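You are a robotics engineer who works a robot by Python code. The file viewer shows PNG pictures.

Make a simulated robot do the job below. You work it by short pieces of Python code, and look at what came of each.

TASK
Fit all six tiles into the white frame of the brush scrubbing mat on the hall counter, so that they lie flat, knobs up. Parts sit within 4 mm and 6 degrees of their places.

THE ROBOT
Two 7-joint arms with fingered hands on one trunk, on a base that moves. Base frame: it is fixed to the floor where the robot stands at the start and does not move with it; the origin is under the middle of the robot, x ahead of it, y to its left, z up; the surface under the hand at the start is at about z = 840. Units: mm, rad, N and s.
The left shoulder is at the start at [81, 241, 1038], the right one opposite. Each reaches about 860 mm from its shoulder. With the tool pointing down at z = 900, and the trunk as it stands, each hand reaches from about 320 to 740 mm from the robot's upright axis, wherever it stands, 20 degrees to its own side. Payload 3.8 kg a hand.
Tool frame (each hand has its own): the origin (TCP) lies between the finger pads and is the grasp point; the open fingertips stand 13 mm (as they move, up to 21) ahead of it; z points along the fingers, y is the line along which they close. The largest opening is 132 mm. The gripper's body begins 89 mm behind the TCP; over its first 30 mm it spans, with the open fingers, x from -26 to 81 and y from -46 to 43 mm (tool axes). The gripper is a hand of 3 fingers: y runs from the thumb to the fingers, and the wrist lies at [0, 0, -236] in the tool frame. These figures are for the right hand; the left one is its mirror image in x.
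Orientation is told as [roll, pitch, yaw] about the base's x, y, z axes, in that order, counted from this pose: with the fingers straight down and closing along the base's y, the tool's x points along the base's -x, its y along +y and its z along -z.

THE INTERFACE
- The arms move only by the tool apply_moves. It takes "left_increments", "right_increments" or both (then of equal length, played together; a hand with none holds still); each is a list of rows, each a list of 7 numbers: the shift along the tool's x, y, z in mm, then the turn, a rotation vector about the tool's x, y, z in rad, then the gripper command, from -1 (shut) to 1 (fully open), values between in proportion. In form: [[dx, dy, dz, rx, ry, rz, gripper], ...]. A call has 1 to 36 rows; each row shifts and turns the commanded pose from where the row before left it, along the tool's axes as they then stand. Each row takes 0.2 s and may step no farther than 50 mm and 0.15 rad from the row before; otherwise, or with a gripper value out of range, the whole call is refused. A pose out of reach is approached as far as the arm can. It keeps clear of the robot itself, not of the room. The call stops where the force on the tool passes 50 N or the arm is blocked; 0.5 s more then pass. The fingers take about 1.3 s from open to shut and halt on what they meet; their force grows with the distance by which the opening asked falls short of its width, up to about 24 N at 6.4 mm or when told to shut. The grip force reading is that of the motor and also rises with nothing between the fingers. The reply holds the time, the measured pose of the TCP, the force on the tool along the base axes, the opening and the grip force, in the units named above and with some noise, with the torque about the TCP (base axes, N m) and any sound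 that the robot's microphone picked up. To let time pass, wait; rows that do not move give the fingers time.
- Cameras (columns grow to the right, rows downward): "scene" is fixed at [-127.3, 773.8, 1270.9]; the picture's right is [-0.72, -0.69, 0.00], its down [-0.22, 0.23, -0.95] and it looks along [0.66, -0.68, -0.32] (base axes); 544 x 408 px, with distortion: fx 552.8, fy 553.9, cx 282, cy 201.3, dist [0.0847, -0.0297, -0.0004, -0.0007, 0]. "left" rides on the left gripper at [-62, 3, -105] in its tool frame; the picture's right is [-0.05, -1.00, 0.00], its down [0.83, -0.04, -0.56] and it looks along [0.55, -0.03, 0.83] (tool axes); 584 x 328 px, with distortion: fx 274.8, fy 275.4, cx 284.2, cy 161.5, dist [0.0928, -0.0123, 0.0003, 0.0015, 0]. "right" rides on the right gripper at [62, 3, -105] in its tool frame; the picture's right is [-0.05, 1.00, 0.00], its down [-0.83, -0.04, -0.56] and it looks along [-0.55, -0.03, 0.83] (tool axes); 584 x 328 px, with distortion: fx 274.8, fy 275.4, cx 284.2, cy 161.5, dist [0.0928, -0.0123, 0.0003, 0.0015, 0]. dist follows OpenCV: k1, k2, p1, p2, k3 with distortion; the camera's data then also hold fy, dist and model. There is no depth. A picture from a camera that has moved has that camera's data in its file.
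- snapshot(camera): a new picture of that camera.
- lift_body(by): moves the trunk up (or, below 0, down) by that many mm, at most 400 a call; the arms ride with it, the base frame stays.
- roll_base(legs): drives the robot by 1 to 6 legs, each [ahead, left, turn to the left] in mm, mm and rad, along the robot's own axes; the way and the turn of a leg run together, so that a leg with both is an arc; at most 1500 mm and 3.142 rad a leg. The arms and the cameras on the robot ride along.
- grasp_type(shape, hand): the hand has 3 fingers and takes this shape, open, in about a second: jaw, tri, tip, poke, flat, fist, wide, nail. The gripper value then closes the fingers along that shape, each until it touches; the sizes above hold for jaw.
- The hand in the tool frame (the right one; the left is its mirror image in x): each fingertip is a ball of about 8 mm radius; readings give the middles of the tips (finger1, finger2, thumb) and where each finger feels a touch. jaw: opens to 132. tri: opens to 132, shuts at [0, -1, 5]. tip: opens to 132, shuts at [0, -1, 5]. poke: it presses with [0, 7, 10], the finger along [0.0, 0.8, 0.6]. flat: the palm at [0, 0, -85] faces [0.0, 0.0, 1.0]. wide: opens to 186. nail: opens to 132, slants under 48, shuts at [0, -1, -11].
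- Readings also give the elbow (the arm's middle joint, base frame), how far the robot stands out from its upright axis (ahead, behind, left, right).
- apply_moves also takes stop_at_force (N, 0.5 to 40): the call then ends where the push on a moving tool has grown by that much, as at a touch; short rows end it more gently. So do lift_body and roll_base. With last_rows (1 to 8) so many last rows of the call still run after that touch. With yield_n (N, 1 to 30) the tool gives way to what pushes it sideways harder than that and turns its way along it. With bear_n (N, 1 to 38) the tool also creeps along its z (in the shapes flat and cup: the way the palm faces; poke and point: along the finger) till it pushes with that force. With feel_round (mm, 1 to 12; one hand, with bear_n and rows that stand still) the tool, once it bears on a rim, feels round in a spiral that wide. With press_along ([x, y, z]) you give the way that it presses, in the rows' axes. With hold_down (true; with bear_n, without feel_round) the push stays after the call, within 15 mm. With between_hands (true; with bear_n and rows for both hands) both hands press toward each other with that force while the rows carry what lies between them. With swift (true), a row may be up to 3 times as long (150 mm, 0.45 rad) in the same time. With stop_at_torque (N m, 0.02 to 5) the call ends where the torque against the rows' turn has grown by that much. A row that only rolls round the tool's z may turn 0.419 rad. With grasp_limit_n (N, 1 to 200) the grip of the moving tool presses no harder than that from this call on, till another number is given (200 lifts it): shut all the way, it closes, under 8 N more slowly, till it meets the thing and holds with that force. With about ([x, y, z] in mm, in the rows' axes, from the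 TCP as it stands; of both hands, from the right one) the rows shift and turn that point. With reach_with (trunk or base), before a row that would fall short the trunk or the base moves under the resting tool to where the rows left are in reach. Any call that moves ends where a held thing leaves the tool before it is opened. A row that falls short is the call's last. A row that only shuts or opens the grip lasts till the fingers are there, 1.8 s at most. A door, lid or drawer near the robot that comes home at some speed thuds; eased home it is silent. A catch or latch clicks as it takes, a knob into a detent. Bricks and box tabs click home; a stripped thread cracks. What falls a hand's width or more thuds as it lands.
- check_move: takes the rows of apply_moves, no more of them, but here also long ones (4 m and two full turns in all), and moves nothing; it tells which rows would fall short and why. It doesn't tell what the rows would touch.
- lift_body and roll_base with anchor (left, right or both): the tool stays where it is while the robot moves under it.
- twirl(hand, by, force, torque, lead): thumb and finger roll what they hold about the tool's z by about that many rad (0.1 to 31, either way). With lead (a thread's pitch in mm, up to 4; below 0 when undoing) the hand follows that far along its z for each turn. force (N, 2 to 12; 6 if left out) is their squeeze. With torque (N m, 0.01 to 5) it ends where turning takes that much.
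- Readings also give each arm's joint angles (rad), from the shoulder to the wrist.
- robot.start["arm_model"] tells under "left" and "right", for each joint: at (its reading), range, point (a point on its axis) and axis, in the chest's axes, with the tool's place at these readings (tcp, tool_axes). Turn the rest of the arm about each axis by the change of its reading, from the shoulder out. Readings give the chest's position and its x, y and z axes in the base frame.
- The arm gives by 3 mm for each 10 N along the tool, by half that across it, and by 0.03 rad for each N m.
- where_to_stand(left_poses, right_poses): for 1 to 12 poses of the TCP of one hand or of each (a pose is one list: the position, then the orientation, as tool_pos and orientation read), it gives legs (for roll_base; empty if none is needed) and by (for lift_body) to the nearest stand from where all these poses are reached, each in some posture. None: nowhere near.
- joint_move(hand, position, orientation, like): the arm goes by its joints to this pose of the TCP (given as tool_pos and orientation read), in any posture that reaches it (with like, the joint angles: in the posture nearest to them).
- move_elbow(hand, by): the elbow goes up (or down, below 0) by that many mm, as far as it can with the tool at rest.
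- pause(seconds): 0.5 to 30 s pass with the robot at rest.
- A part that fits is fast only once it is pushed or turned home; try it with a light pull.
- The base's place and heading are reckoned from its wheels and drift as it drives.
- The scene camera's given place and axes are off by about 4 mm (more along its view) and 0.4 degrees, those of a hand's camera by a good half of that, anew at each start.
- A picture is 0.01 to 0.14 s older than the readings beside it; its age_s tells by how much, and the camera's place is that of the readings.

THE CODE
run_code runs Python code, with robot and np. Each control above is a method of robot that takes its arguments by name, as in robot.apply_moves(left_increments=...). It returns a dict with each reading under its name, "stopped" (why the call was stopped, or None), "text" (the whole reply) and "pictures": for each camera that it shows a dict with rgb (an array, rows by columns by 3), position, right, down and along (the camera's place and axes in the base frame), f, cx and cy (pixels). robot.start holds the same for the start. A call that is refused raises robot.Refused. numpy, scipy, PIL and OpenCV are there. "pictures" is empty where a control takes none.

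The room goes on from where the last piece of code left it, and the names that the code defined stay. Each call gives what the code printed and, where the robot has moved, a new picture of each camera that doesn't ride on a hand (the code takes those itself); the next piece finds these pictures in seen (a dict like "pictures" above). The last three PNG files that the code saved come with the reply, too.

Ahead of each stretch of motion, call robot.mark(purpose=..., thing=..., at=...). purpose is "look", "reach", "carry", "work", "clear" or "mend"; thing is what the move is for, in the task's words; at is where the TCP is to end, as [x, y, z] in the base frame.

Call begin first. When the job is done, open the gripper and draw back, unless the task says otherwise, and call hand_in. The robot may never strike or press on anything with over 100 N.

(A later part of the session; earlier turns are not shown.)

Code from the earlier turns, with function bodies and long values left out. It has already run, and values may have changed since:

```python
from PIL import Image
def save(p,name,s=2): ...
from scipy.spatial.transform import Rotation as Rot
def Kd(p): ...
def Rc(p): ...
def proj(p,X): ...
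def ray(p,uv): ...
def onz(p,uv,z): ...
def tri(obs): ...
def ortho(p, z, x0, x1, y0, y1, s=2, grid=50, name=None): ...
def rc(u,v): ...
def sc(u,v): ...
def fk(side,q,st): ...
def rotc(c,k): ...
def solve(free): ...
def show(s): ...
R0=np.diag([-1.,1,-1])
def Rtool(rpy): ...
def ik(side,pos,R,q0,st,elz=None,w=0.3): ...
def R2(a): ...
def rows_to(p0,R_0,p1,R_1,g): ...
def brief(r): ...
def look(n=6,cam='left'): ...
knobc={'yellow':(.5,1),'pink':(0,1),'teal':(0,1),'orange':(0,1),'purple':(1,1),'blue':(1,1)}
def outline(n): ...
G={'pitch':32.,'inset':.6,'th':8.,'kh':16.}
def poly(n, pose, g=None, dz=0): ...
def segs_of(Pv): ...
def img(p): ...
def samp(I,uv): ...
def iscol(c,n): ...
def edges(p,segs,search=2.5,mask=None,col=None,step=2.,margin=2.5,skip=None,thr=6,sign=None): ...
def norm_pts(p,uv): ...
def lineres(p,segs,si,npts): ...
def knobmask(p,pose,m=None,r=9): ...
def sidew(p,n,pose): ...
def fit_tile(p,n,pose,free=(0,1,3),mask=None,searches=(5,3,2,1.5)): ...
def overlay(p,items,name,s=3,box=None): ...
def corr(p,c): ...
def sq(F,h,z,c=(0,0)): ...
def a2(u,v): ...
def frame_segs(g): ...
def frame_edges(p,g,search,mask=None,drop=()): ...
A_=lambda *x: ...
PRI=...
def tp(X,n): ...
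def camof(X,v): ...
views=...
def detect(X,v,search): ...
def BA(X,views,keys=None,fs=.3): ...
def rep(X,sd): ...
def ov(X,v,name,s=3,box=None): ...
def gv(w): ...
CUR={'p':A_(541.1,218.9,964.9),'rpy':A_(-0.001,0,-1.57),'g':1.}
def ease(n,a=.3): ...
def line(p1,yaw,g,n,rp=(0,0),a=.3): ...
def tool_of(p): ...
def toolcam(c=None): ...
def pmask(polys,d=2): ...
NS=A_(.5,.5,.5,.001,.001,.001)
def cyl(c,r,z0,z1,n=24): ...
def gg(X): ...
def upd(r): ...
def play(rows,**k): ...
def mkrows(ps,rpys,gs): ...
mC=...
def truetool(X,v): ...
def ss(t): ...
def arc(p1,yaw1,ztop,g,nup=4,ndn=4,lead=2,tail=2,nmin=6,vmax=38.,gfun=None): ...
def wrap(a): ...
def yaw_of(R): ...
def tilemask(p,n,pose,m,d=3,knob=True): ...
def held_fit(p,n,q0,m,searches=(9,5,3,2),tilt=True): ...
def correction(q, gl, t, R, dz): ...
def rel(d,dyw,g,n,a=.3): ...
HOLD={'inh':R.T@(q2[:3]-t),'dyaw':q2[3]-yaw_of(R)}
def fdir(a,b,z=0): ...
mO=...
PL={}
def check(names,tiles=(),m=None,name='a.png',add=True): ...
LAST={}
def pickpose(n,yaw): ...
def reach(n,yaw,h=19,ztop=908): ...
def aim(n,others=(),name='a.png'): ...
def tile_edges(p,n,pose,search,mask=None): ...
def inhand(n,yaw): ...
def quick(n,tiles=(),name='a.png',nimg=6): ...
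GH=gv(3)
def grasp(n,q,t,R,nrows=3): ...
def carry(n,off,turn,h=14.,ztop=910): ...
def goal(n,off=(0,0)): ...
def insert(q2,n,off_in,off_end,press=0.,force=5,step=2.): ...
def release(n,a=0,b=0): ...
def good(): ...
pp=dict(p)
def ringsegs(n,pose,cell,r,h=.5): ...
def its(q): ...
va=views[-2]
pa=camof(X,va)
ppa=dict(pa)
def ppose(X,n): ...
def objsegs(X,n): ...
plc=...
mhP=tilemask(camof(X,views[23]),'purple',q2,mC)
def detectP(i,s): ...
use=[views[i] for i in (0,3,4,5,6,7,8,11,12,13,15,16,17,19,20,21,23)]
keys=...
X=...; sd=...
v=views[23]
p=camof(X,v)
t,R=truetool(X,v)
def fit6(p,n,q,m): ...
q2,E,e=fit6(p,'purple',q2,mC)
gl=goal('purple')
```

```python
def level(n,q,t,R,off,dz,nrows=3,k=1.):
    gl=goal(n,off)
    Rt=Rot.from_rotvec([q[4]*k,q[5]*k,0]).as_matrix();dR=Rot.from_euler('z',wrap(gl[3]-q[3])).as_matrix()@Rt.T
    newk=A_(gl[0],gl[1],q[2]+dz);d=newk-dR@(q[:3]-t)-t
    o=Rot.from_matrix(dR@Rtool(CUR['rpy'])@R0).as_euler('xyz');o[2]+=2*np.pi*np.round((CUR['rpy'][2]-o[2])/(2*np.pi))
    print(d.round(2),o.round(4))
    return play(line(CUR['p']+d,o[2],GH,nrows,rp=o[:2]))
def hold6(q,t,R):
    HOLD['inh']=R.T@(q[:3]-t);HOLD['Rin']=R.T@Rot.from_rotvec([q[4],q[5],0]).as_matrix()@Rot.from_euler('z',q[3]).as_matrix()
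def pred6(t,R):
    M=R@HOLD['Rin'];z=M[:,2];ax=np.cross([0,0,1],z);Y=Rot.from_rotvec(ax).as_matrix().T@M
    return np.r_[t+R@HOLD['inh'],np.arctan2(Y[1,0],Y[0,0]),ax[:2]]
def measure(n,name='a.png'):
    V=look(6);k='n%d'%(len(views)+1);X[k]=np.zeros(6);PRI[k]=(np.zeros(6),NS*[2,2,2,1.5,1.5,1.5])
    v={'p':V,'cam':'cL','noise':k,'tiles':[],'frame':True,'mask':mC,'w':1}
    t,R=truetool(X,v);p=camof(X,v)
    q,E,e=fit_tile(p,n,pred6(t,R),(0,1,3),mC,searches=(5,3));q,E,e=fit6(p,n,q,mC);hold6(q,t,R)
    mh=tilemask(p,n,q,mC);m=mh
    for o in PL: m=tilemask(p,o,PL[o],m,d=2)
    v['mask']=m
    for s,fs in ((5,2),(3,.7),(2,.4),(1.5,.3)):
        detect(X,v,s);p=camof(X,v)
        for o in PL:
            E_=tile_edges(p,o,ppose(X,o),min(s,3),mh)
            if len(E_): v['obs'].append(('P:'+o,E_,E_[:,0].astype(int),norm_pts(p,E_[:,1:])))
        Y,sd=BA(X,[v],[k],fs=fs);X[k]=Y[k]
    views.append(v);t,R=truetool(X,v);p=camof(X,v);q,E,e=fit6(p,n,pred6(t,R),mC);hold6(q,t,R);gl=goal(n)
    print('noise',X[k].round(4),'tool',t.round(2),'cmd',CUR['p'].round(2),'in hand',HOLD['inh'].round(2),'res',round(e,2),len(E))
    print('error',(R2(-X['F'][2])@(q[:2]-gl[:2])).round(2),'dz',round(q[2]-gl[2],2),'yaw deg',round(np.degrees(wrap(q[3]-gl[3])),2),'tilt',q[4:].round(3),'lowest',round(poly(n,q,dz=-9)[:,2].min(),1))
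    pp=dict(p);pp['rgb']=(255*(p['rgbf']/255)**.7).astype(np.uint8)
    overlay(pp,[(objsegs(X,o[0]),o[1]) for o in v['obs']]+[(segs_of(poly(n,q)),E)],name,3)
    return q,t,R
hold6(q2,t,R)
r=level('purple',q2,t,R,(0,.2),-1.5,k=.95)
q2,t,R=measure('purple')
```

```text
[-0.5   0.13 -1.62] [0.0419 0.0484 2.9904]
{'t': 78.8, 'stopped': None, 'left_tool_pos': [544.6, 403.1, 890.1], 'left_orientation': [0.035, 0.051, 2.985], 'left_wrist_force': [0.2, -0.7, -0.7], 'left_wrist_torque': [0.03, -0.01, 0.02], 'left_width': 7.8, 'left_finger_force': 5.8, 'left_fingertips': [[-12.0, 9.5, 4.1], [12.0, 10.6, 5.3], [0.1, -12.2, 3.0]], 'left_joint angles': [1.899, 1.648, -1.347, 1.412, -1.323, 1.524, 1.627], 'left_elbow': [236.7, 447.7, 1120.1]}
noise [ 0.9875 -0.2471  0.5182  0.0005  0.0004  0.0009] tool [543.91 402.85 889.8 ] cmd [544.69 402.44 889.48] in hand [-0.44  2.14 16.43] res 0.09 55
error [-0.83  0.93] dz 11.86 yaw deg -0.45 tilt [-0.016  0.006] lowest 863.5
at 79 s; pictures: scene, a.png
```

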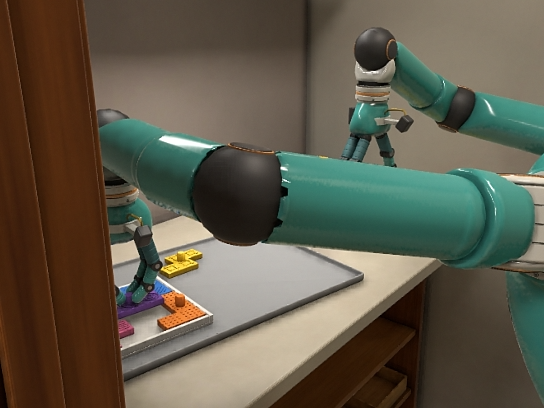

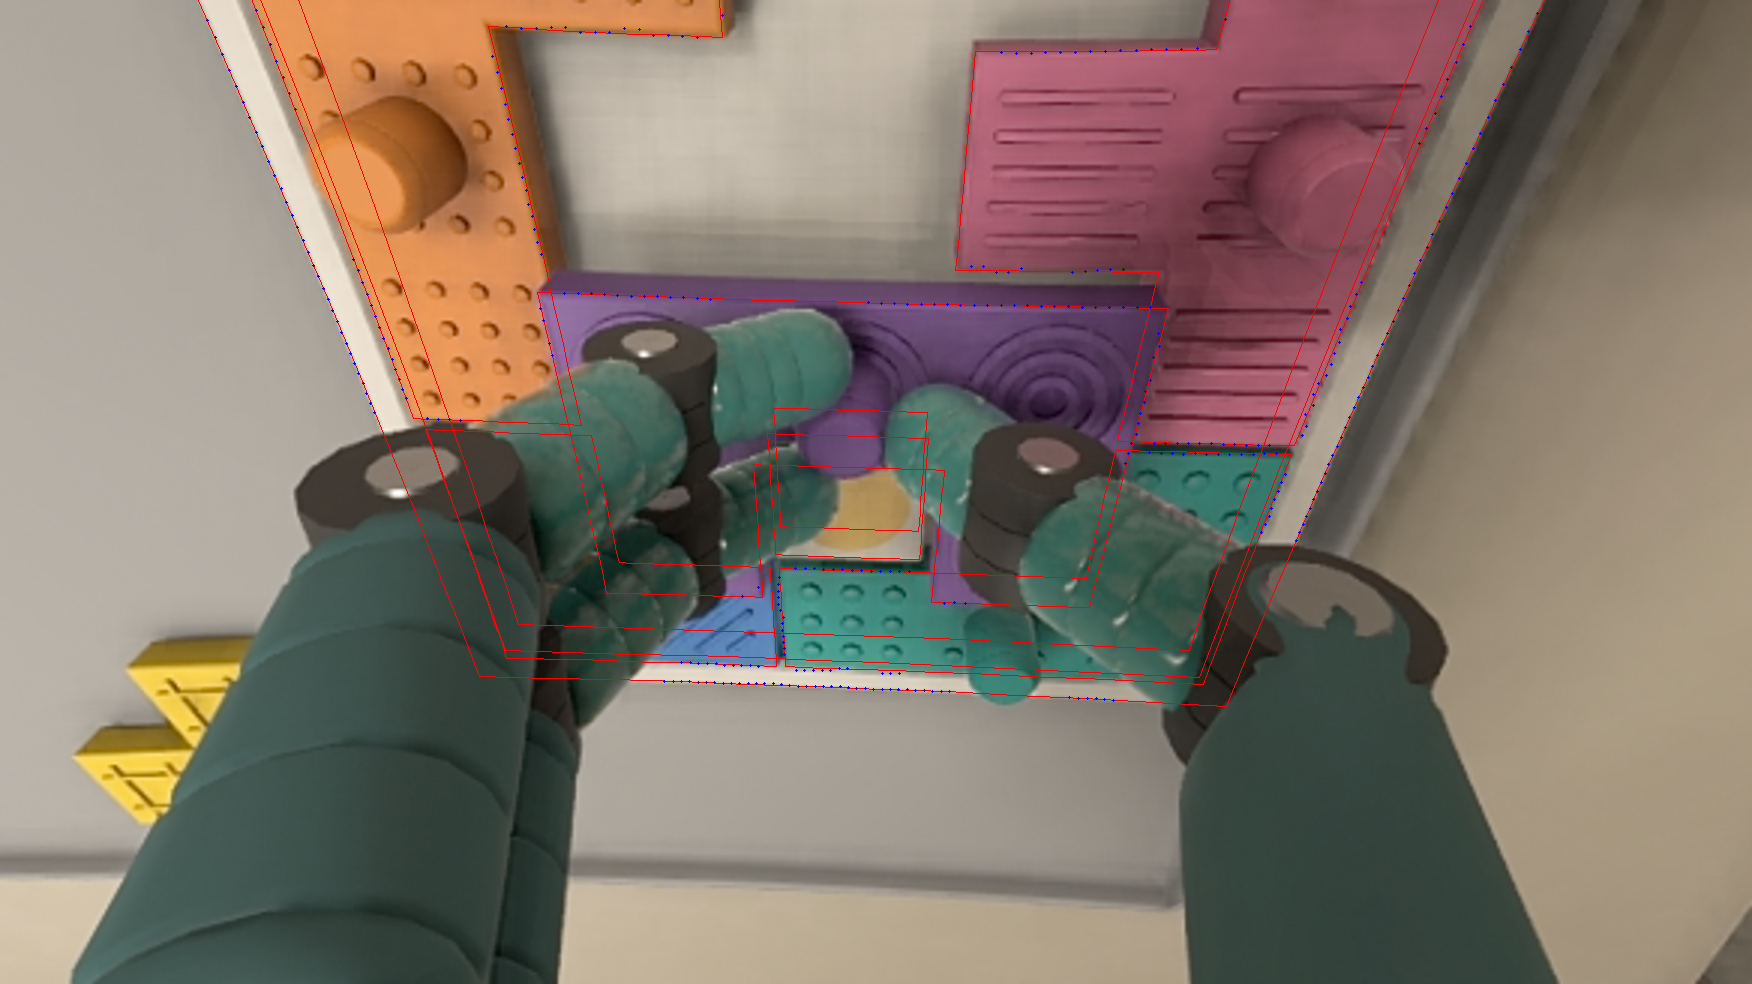

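```python
r=insert(q2,'purple',(.25,0.0),(.8,0.0),press=0,force=4,step=1.7)
q2,t,R=measure('purple')
```

```text
{'t': 80.8, 'stopped': None, 'left_tool_pos': [546.3, 400.4, 878.7], 'left_orientation': [0.039, 0.049, 2.995], 'left_wrist_force': [-0.7, 0.0, 0.0], 'left_wrist_torque': [0.0, -0.02, -0.01], 'left_width': 8.0, 'left_finger_force': 6.0, 'left_fingertips': [[-12.0, 9.5, 4.1], [12.0, 10.6, 5.3], [0.1, -12.2, 3.0]], 'left_joint angles': [1.876, 1.644, -1.351, 1.419, -1.326, 1.494, 1.641], 'left_elbow': [238.7, 447.9, 1114.3]}
noise [ 0.7147 -0.4371  0.1381  0.0026  0.0003  0.0003] tool [544.82 401.3  877.96] cmd [546.21 401.33 877.61] in hand [-0.45  2.48 16.06] res 0.15 59
error [ 0.22 -0.84] dz 0.41 yaw deg 1.05 tilt [0.015 0.005] lowest 852.0
at 81 s; pictures: scene, a.png
```

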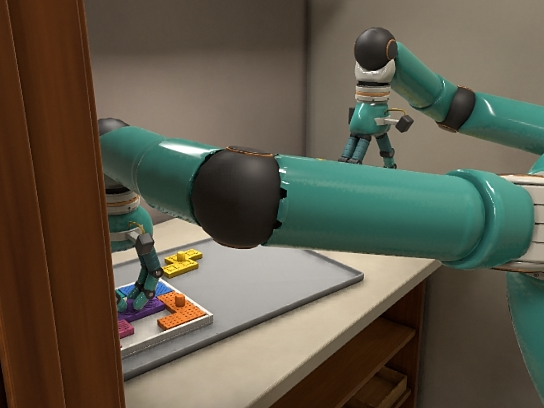

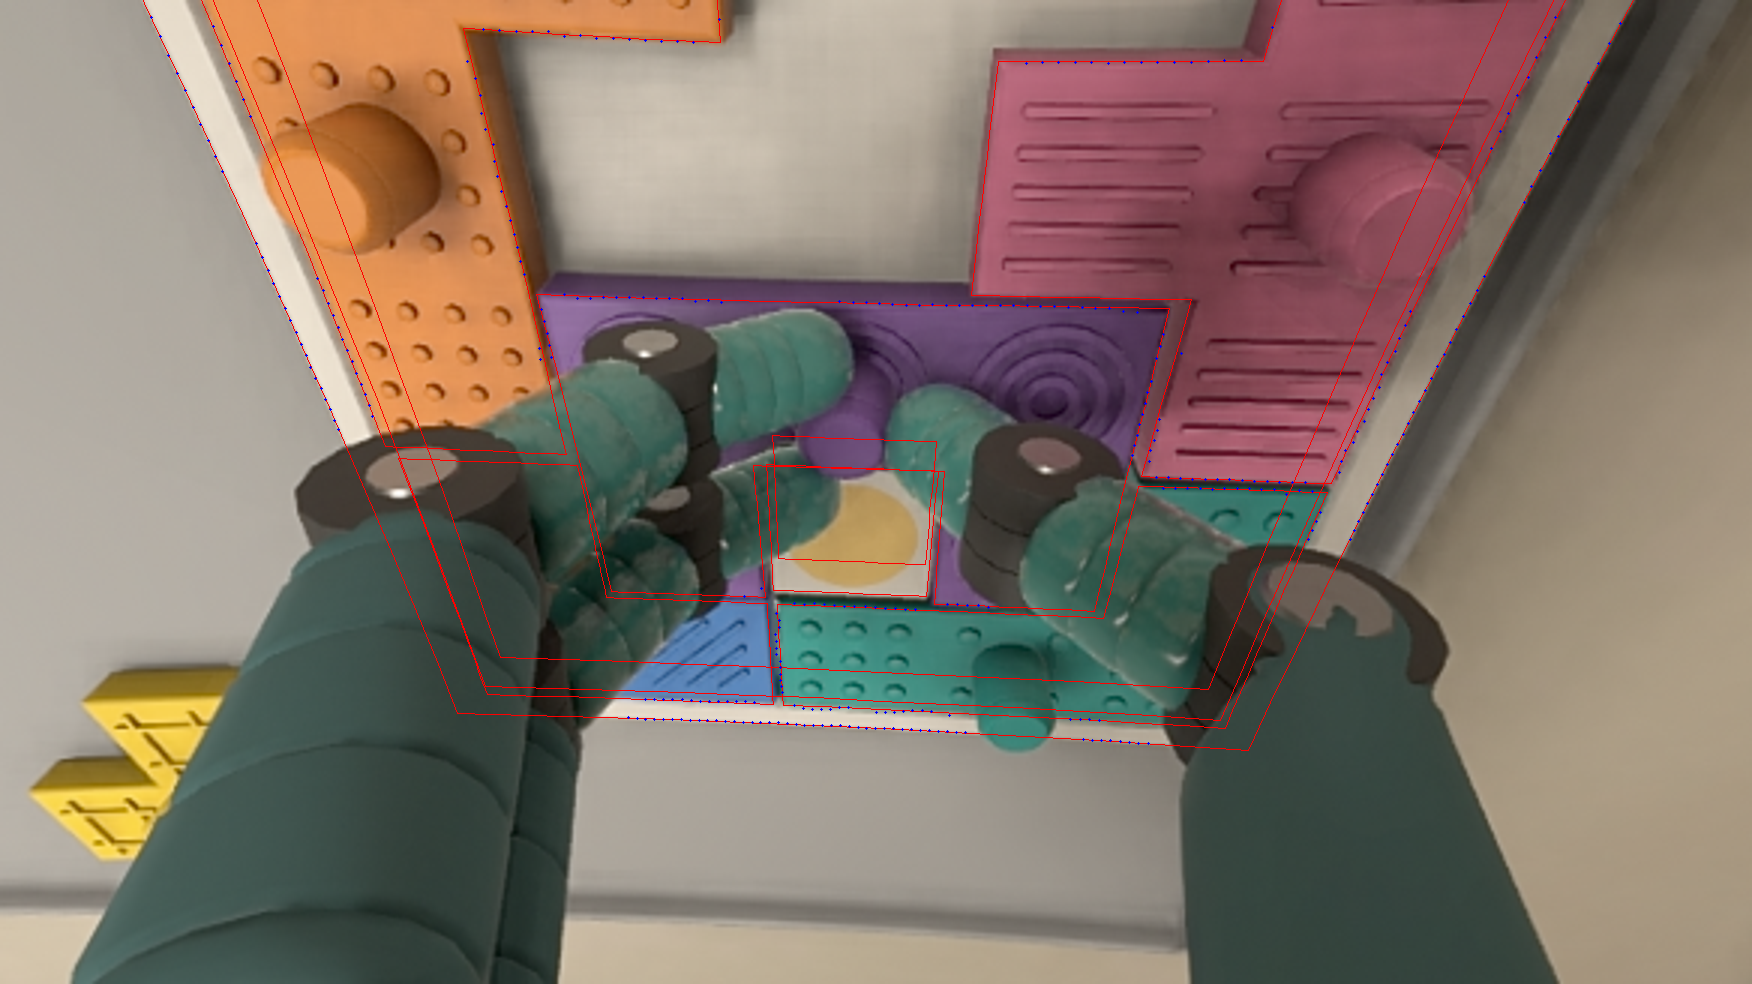

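```python
r=release('purple')
t,R=check(['purple','pink','orange'],name='b.png')
PL['purple']=LAST['purple'].copy();X['P:purple']=PL['purple'][[0,1,3]]
r=reach('yellow',np.radians(177))
q,t,R=aim('yellow',[])
```

```text
{'t': 82.1, 'stopped': None, 'left_tool_pos': [546.4, 400.5, 879.1], 'left_orientation': [0.039, 0.049, 2.995], 'left_wrist_force': [0.2, 0.0, -0.5], 'left_wrist_torque': [-0.02, -0.02, 0.0], 'left_width': 22.2, 'left_finger_force': 0.1, 'left_fingertips': [[-11.8, 17.4, 5.0], [12.4, 19.2, 5.1], [0.0, -20.3, 4.3]], 'left_joint angles': [1.876, 1.644, -1.351, 1.419, -1.326, 1.494, 1.641], 'left_elbow': [238.7, 447.9, 1114.3]}
noise [ 0.5767 -1.5918 -0.8767 -0.0014 -0.0004  0.0003] tool [542.96 401.52 878.27] 2.9955
purple flat fit [-1.59 -0.52] 0.43 0.19 | free [-2.52 -1.46] dz 1.74 [0.025 0.026] 0.12 60
pink flat fit [-2.3   0.96] 0.44 0.26 | free [-1.76  1.88] dz -1.39 [-0.021 -0.013] 0.19 67
orange no fit OpenCV(4.12.0) /io/opencv/modules/calib3d/src/undistort.dispatch.cpp:347: error: (-215:Assertion failed) CV_IS_MAT(_src) && CV_IS_MAT(_dst) && (_src->rows == 1 || _src->cols == 1) && (_dst->rows == 1 || _dst->cols == 1) && _src->cols + _src->rows - 1 == _dst->rows + _dst->cols - 1 && (CV_MAT_TYPE(_src->type) == CV_32FC2 || CV_MAT_TYPE(_src->type) == CV_64FC2) && (CV_MAT_TYPE(_dst->type) == CV_32FC2 || CV_MAT_TYPE(_dst->type) == CV_64FC2) in function 'cvUndistortPointsInternal'

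11 every row is in reach
{'t': 84.6, 'stopped': None, 'left_tool_pos': [648.4, 233.9, 889.4], 'left_orientation': [0.003, 0.0, 3.084], 'left_wrist_force': [-0.2, -0.6, 0.6], 'left_wrist_torque': [0.0, 0.0, 0.0], 'left_width': 22.4, 'left_finger_force': 0.0, 'left_fingertips': [[-12.7, 18.9, 5.1], [12.4, 19.2, 5.1], [0.0, -20.3, 4.3]], 'left_joint angles': [2.068, 1.114, -1.389, 1.077, -1.41, 1.627, 1.944], 'left_elbow': [365.8, 334.3, 1106.8]}
noise [ 1.123   0.0402  0.7075 -0.     -0.0005 -0.0004] tool [647.92 234.96 890.5 ] 3.0839 cmd [649.06 235.06 890.42] [0.     0.     3.0892]
yellow [648.928 231.62  856.525  -0.028] 0.15 model [648.885 231.663  -0.032] in tool [ 1.15  3.22 33.98]
at 85 s; pictures: scene, b.png, a.png
```

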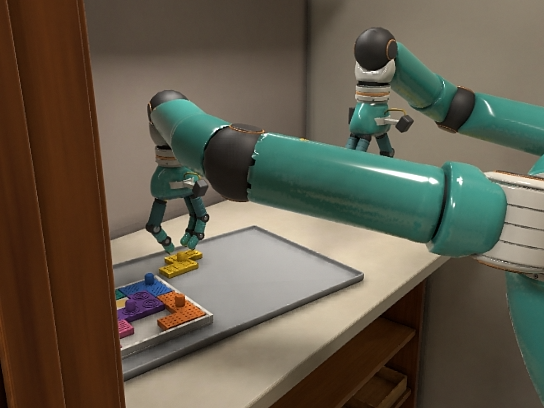

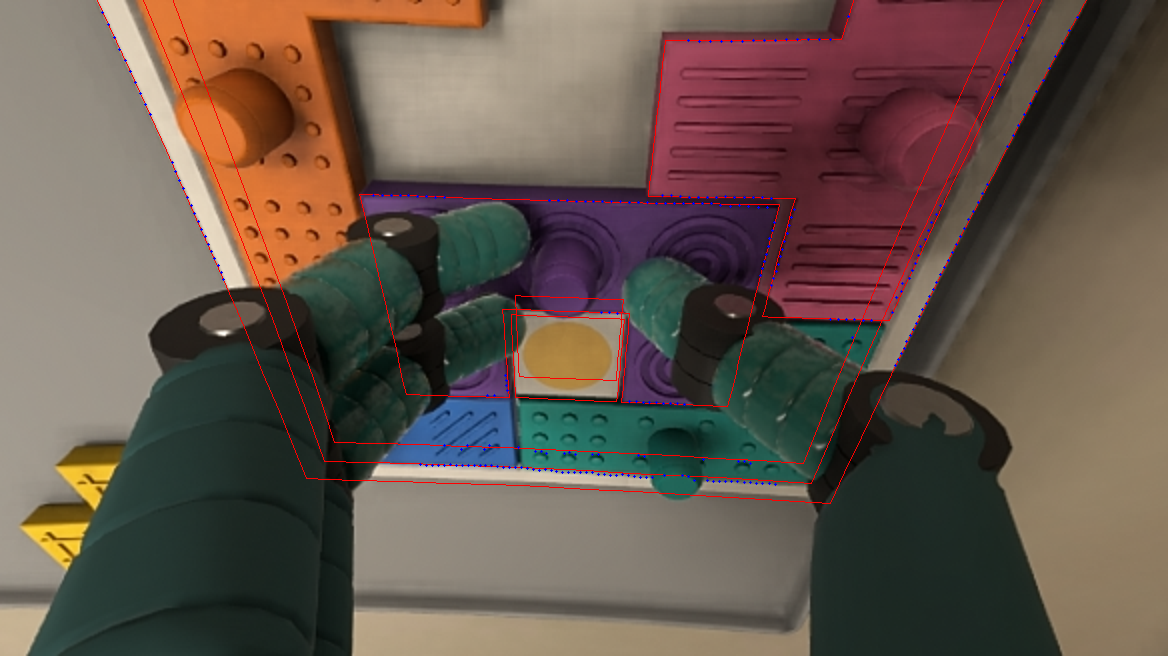

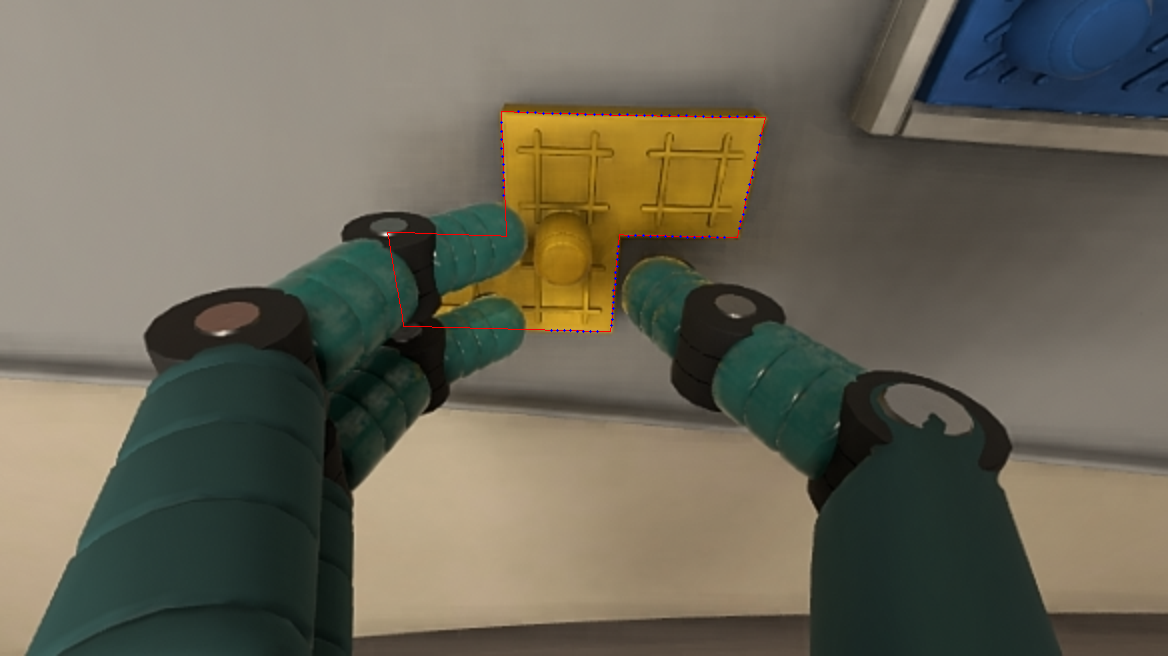

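```python
w=views[-2];k=w['noise'];X[k]=views[-3]['noise'] and X[views[-3]['noise']].copy()
PL['purple']=goal('purple',(.3,-.6));X['P:purple']=PL['purple'][[0,1,3]]
p=camof(X,w);m=mO
for o in PL: m=tilemask(p,o,PL[o],m,d=2)
w['mask']=m
for s,fs in ((3,.7),(2,.4),(1.5,.3)):
    detect(X,w,s);p=camof(X,w)
    for o in PL:
        E_=tile_edges(p,o,ppose(X,o),s,mO)
        if len(E_): w['obs'].append(('P:'+o,E_,E_[:,0].astype(int),norm_pts(p,E_[:,1:])))
    Y,sd=BA(X,[w],[k,'P:purple'],fs=fs);X=Y
PL['purple']=ppose(X,'purple');go=goal('purple');print(X[k].round(3),(R2(-X['F'][2])@(PL['purple'][:2]-go[:2])).round(2),np.degrees(wrap(PL['purple'][3]-go[3])))
ov(X,w,'b.png',2)
grasp('yellow',q,t,R)
```

```text
[ 0.541 -0.259  0.175  0.002 -0.     0.   ] [ 0.52 -0.48] 0.3934870652853864
move [  1.18   0.08 -19.08]
{'t': 86.8, 'stopped': None, 'left_tool_pos': [649.8, 234.2, 871.1], 'left_orientation': [0.003, 0.002, 3.084], 'left_wrist_force': [0.1, 0.4, -0.3], 'left_wrist_torque': [-0.02, 0.0, 0.02], 'left_width': 8.5, 'left_finger_force': 4.4, 'left_fingertips': [[-12.0, 11.1, 5.0], [12.1, 9.6, 5.0], [0.5, -12.9, 4.1]], 'left_joint angles': [2.033, 1.11, -1.391, 1.082, -1.419, 1.59, 1.944], 'left_elbow': [366.5, 332.5, 1094.1]}
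[[-6.0, 6.9, 4.8], [5.5, 5.6, 4.2], [-0.7, -5.0, 4.2]]
tool [649.56 234.93 870.2 ] cmd [650.25 235.14 871.34] tile [649.415 232.82  855.312  -0.035   0.      0.   ] 0.25 [649.143 232.339 856.201  -0.03    0.016  -0.003] 0.1 in hand [-0.27  2.55 14.01]
at 87 s; pictures: scene, b.png, a.png
```

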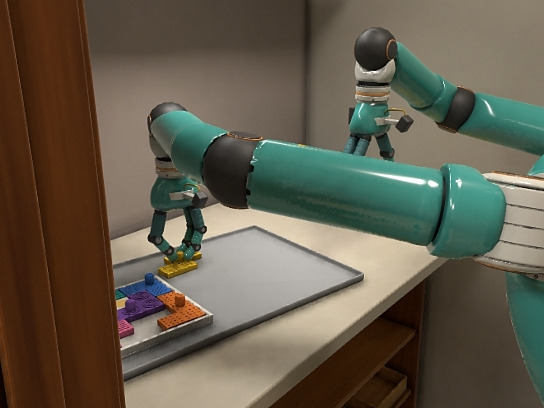

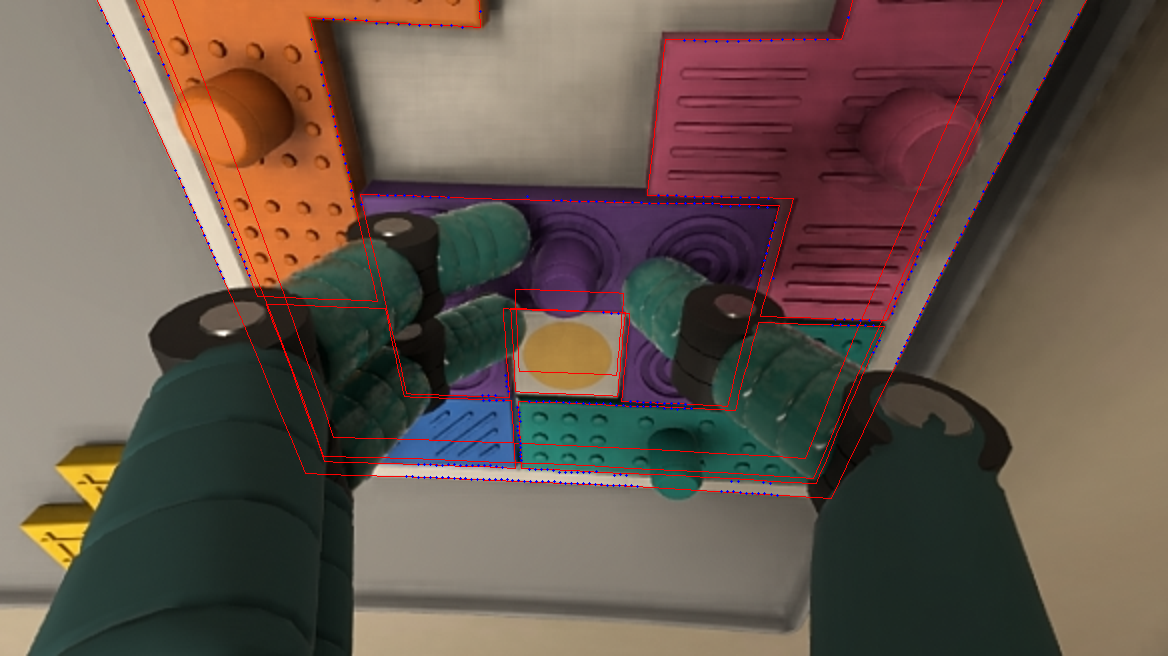

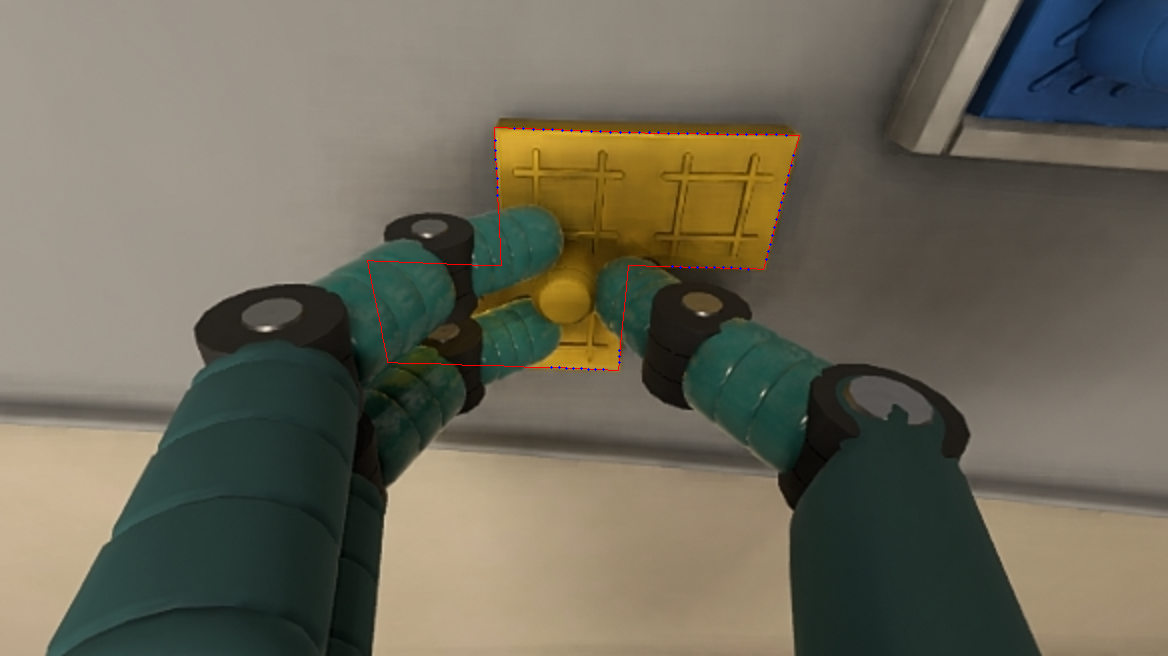

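```python
assert good()
HOLD['Rin']=R0.T@Rot.from_euler('z',HOLD['dyaw']).as_matrix()
HOLD['inh']=A_(-.2,2.8,14.4)
r=carry('yellow',(0,0),np.radians(-4.5),h=13.5,ztop=911)
if r['stopped'] is None: q2,t,R=measure('yellow')
```

```text
17 every row is in reach [497.5 407.1 889.5] 3.002868939604118
{'t': 90.5, 'stopped': None, 'left_tool_pos': [497.4, 406.4, 889.7], 'left_orientation': [0.004, -0.001, 3.001], 'left_wrist_force': [0.1, 0.0, -0.8], 'left_wrist_torque': [0.0, 0.02, -0.03], 'left_width': 7.1, 'left_finger_force': 5.7, 'left_fingertips': [[-12.0, 11.1, 5.0], [12.1, 9.6, 5.0], [-0.6, -11.8, 4.1]], 'left_joint angles': [1.894, 1.761, -1.367, 1.592, -1.33, 1.541, 1.705], 'left_elbow': [204.0, 459.8, 1128.6]}
[[-5.7, 6.7, 5.4], [5.8, 6.7, 5.6], [-0.5, -4.9, 4.0]]
noise [ 0.1111 -0.6213  0.1471  0.0007  0.0003  0.    ] tool [496.67 406.42 889.23] cmd [497.49 407.09 889.5 ] in hand [-0.34  2.6  13.03] res 0.13 68
error [-0.91 -0.59] dz 14.6 yaw deg -0.62 tilt [-0.014  0.016] lowest 866.5
at 91 s; pictures: scene, a.png
```

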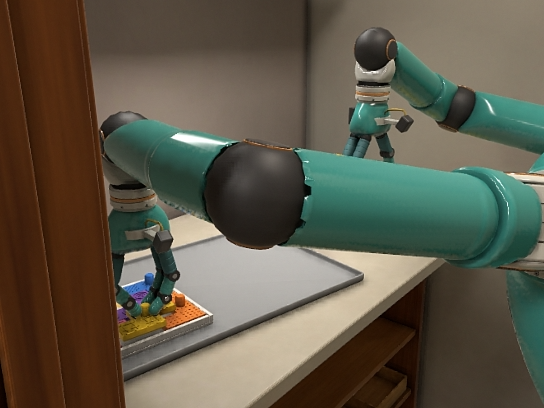

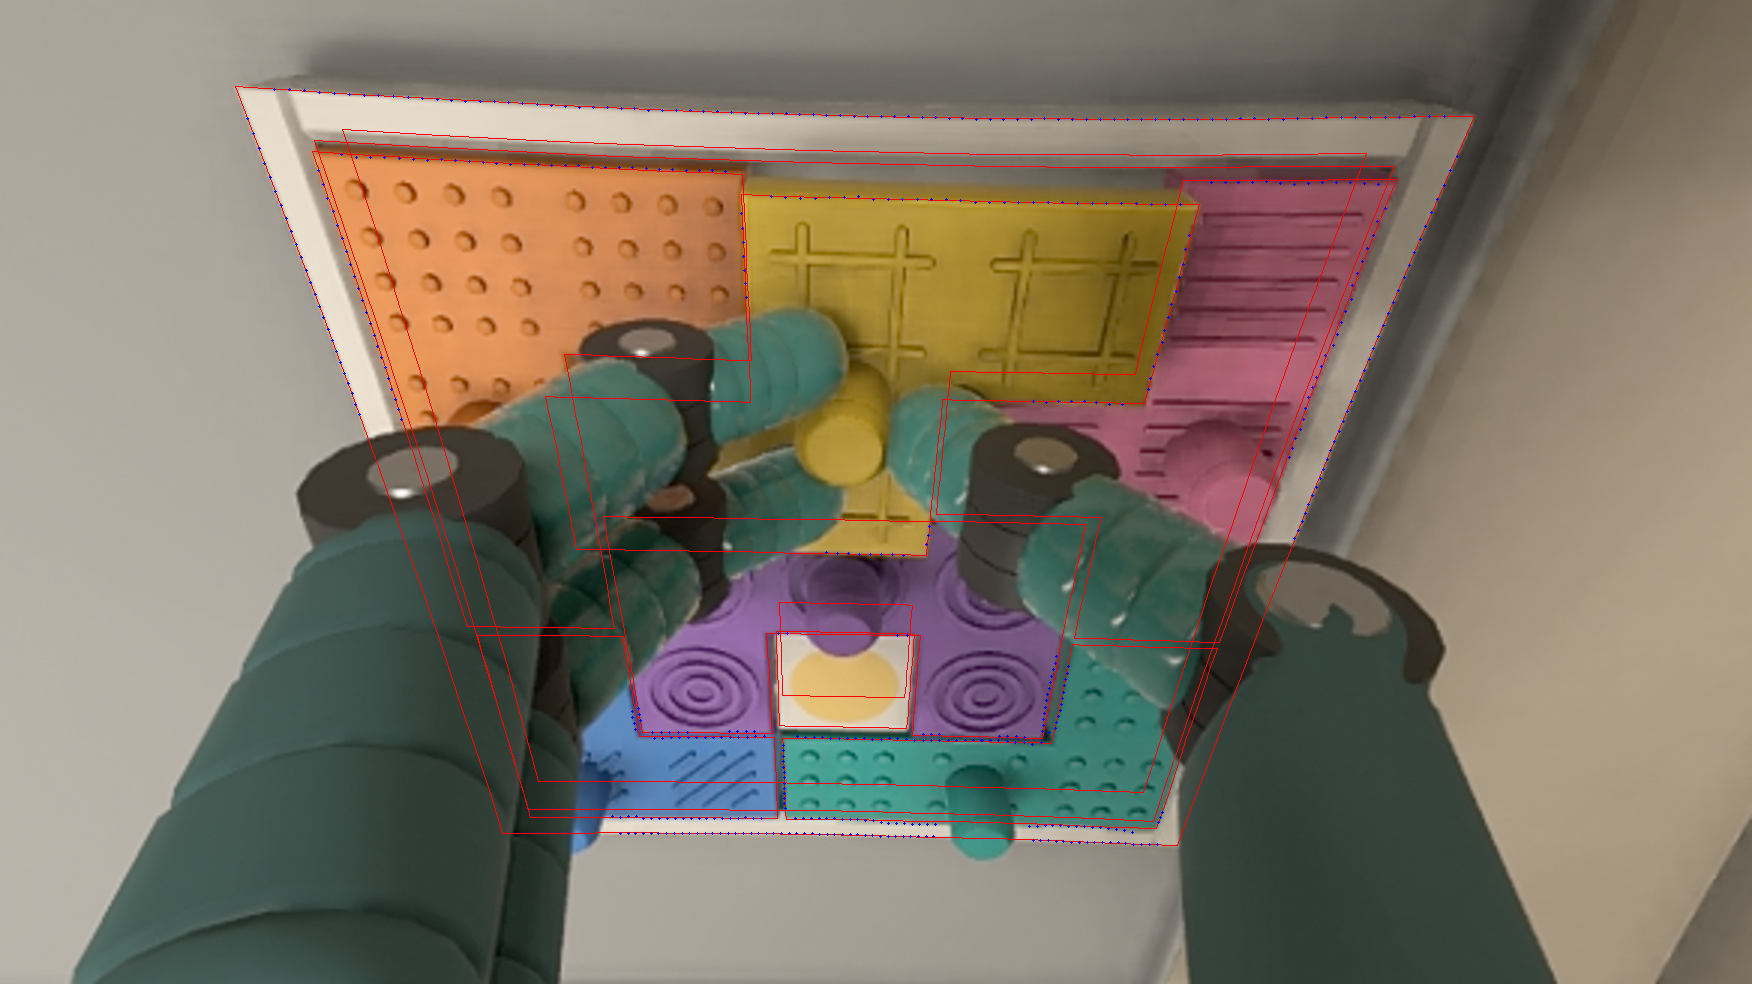

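```python
qq=q2.copy();qq[0]+=.25;qq[2]-=.6
r=insert(qq,'yellow',(0,0),(0,0),press=0,force=4,step=1.8)
q2,t,R=measure('yellow')
```

```text
{'t': 92.9, 'stopped': None, 'left_tool_pos': [499.3, 406.9, 874.8], 'left_orientation': [-0.001, 0.002, 3.015], 'left_wrist_force': [-1.4, 0.0, 1.4], 'left_wrist_torque': [-0.02, 0.0, -0.02], 'left_width': 7.0, 'left_finger_force': 6.1, 'left_fingertips': [[-12.0, 11.1, 5.0], [12.1, 9.6, 5.0], [-0.6, -11.8, 4.1]], 'left_joint angles': [1.866, 1.756, -1.375, 1.599, -1.34, 1.501, 1.721], 'left_elbow': [205.9, 459.1, 1124.3]}
noise [-0.8711  0.0203  0.5121  0.0008  0.0017 -0.0008] tool [498.13 407.06 875.6 ] cmd [498.21 407.58 875.5 ] in hand [-0.07  2.87 14.1 ] res 0.11 70
error [ 0.82 -0.01] dz -0.1 yaw deg -0.05 tilt [-0.009 -0.002] lowest 852.0
at 93 s; pictures: scene, a.png
```

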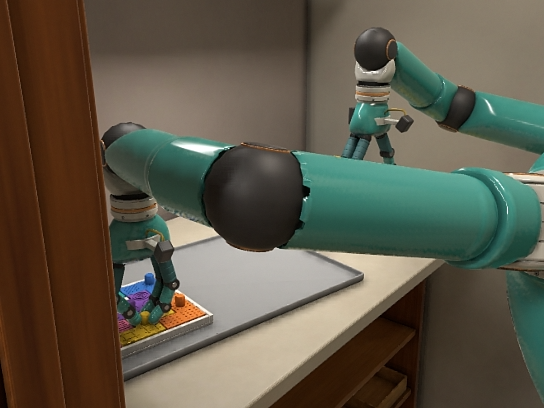

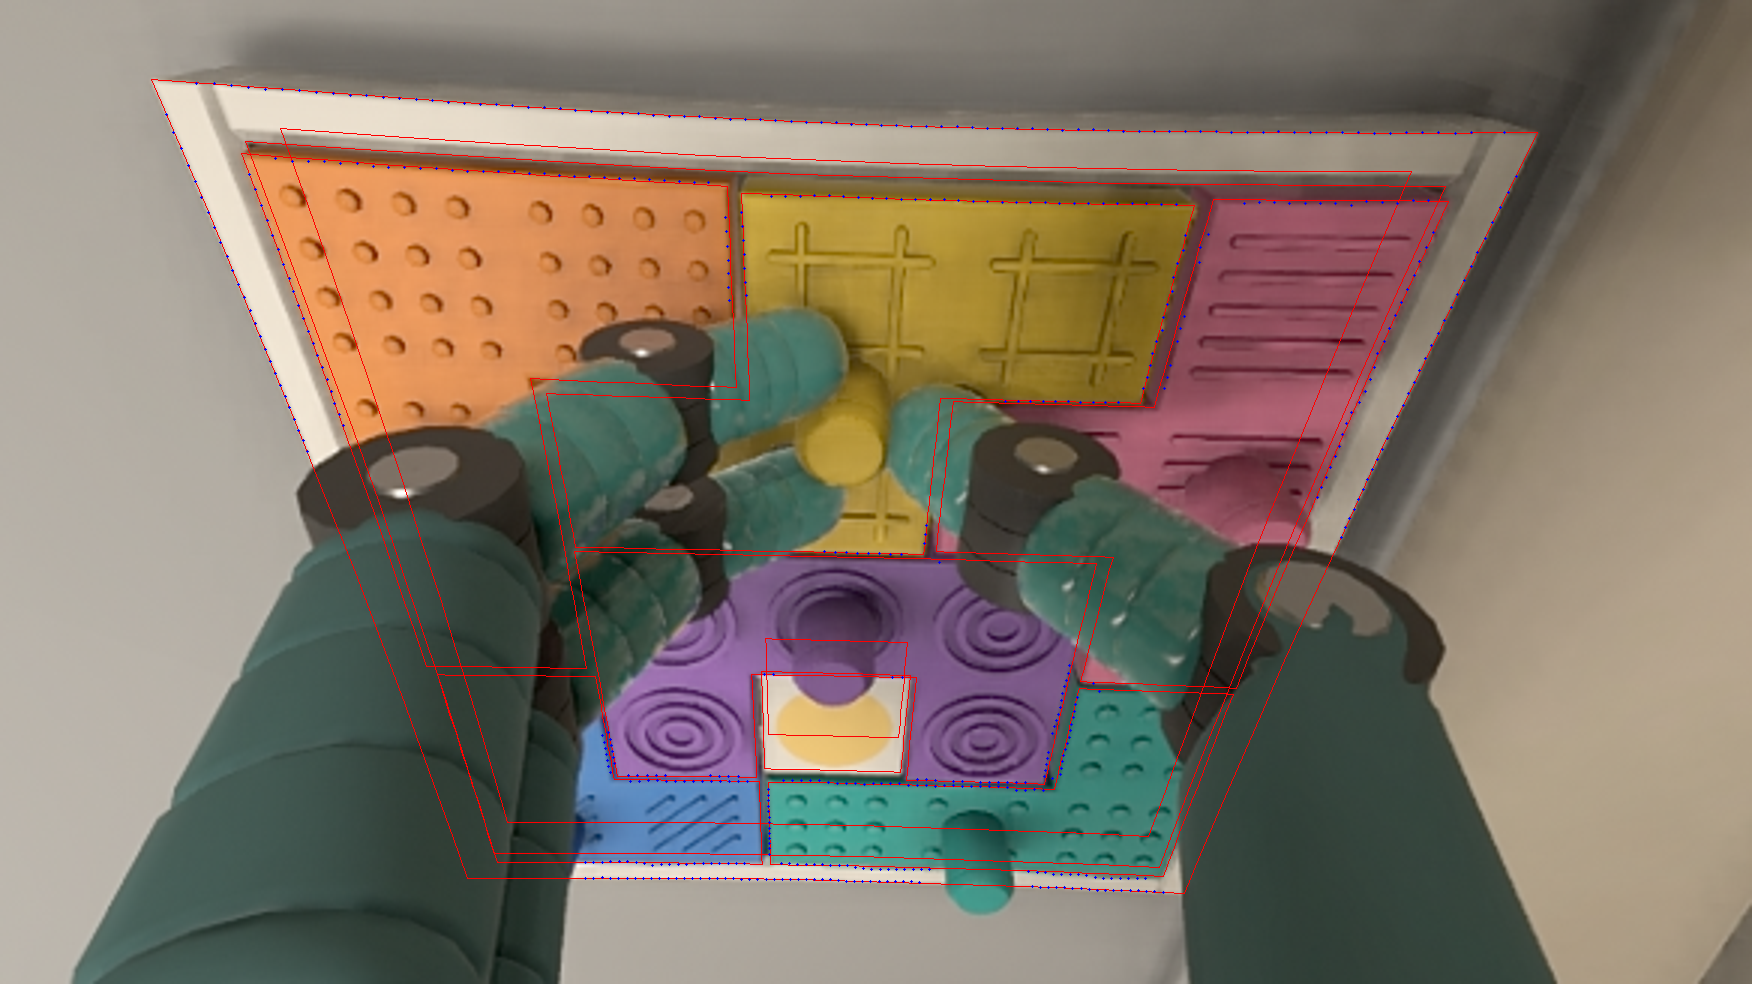

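```python
r=release('yellow')
end=[480,385,975];robot.mark(purpose='clear',thing='brush scrubbing mat',at=end)
n=9;s=ease(n,.35);p0=CUR['p'].copy()
ps=[A_(*(p0[:2]+(A_(*end[:2])-p0[:2])*ss((x-.25)/.75)),p0[2]+(end[2]-p0[2])*x) for x in s]
rows=mkrows(ps,[CUR['rpy']]*n,[gv(22) if q_[2]<p0[2]+30 else 1. for q_ in ps])
rows+=[[0,0,0,0,0,0,1.]]
c=robot.check_move(left_increments=rows)['text'];print(c)
if c.startswith('every row'):
    r=play(rows)
    VF=look(8);save(VF,'l.png',3)
```

```text
{'t': 94.1, 'stopped': None, 'left_tool_pos': [499.1, 407.2, 875.0], 'left_orientation': [-0.001, 0.002, 3.015], 'left_wrist_force': [-0.1, -0.8, -1.1], 'left_wrist_torque': [0.0, 0.0, -0.02], 'left_width': 22.0, 'left_finger_force': 0.0, 'left_fingertips': [[-12.5, 18.7, 5.1], [12.1, 19.7, 4.9], [0.5, -20.5, 3.4]], 'left_joint angles': [1.866, 1.758, -1.375, 1.599, -1.34, 1.503, 1.721], 'left_elbow': [200.4, 459.6, 1124.1]}
every row is in reach
left fingertips at the last pose, as now bent (base frame): [[465.0, 367.0, 970.0], [489.0, 364.0, 970.0], [482.0, 404.0, 972.0]]
{'t': 96.3, 'stopped': None, 'left_tool_pos': [479.8, 383.9, 975.6], 'left_orientation': [-0.001, 0.002, 3.015], 'left_wrist_force': [0.4, 0.3, 0.4], 'left_wrist_torque': [0.01, -0.01, 0.0], 'left_width': 131.2, 'left_finger_force': 0.1, 'left_fingertips': [[-11.8, 73.9, 4.7], [12.3, 74.1, 4.6], [-0.4, -75.2, 4.0]], 'left_joint angles': [2.011, 1.775, -1.229, 1.62, -1.304, 1.78, 1.799], 'left_elbow': [200.4, 458.6, 1142.1]}
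at 96 s; pictures: scene, l.png
```

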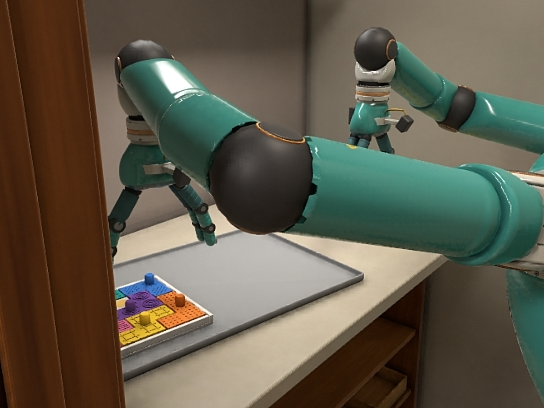

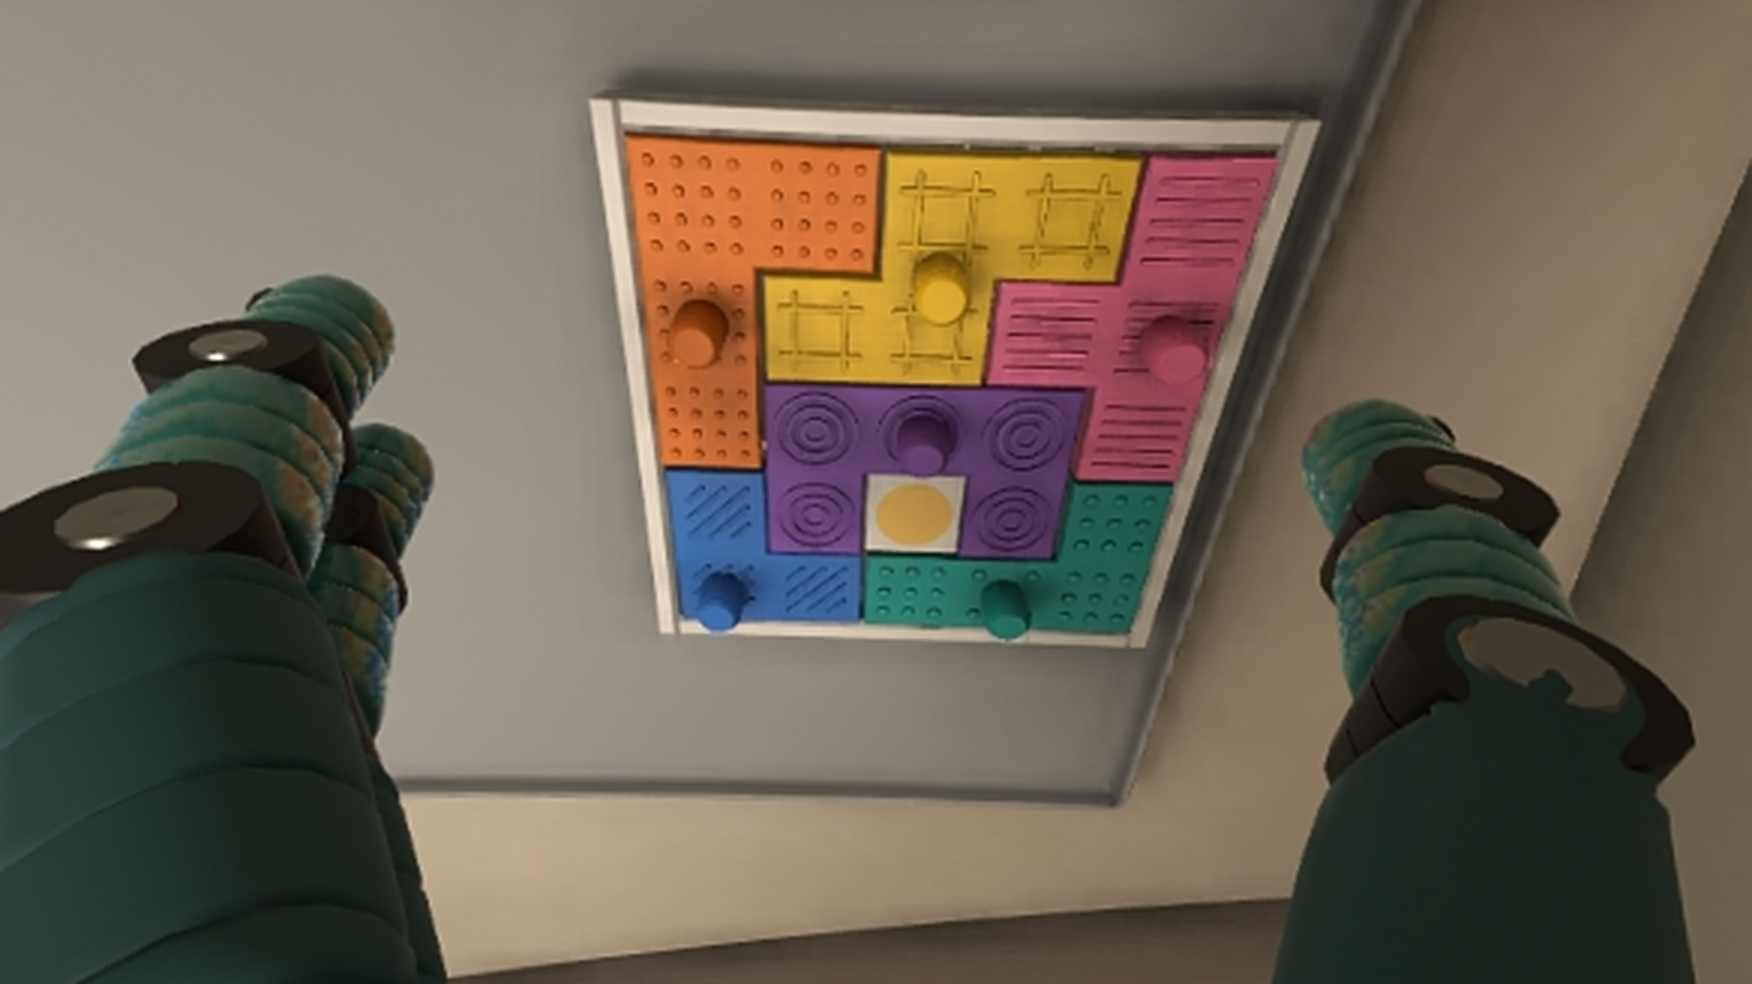

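```python
PL['yellow']=goal('yellow',(.8,0));X['P:yellow']=PL['yellow'][[0,1,3]]
k='nF';X[k]=np.zeros(6);PRI[k]=(np.zeros(6),NS*[2,2,2,1.5,1.5,1.5])
w={'p':VF,'cam':'cL','noise':k,'tiles':[],'frame':True,'mask':None,'w':1,'drop':tuple(range(4,20))}
for s,fs in ((4,1.5),(2,.5),(1.5,.3)):
    detect(X,w,s);Y,sd=BA(X,[w],[k],fs=fs);X=Y
p=camof(X,w);it=[]
for n in PL:
    qo,E,e=fit_tile(p,n,PL[n],(0,1,3),None,searches=(1.5,1.2));go=goal(n)
    print(n,(R2(-X['F'][2])@(qo[:2]-go[:2])).round(1),'mm',round(np.degrees(wrap(qo[3]-go[3])),1),'deg',round(e,2),len(E));it.append((segs_of(poly(n,qo)),None))
overlay(p,it,'a.png',5,(185,20,450,225))
SF=look(8,'scene');ps_=corr(SF,X['cS'])
Image.fromarray(SF['rgb']).crop((105,262,225,362)).resize((1200,1000),Image.BICUBIC).save('b.png')
```

```text
teal [1.1 1.2] mm -0.2 deg 0.18 130
blue [ 0.9 -0.3] mm -0.4 deg 0.25 82
orange [-0.3 -0.8] mm -0.0 deg 0.17 109
pink [0.1 1. ] mm 0.3 deg 0.18 97
purple [ 1.  -0.8] mm 0.5 deg 0.27 126
yellow [0.6 0.1] mm 0.3 deg 0.13 140
at 96 s; pictures: a.png, b.png
```

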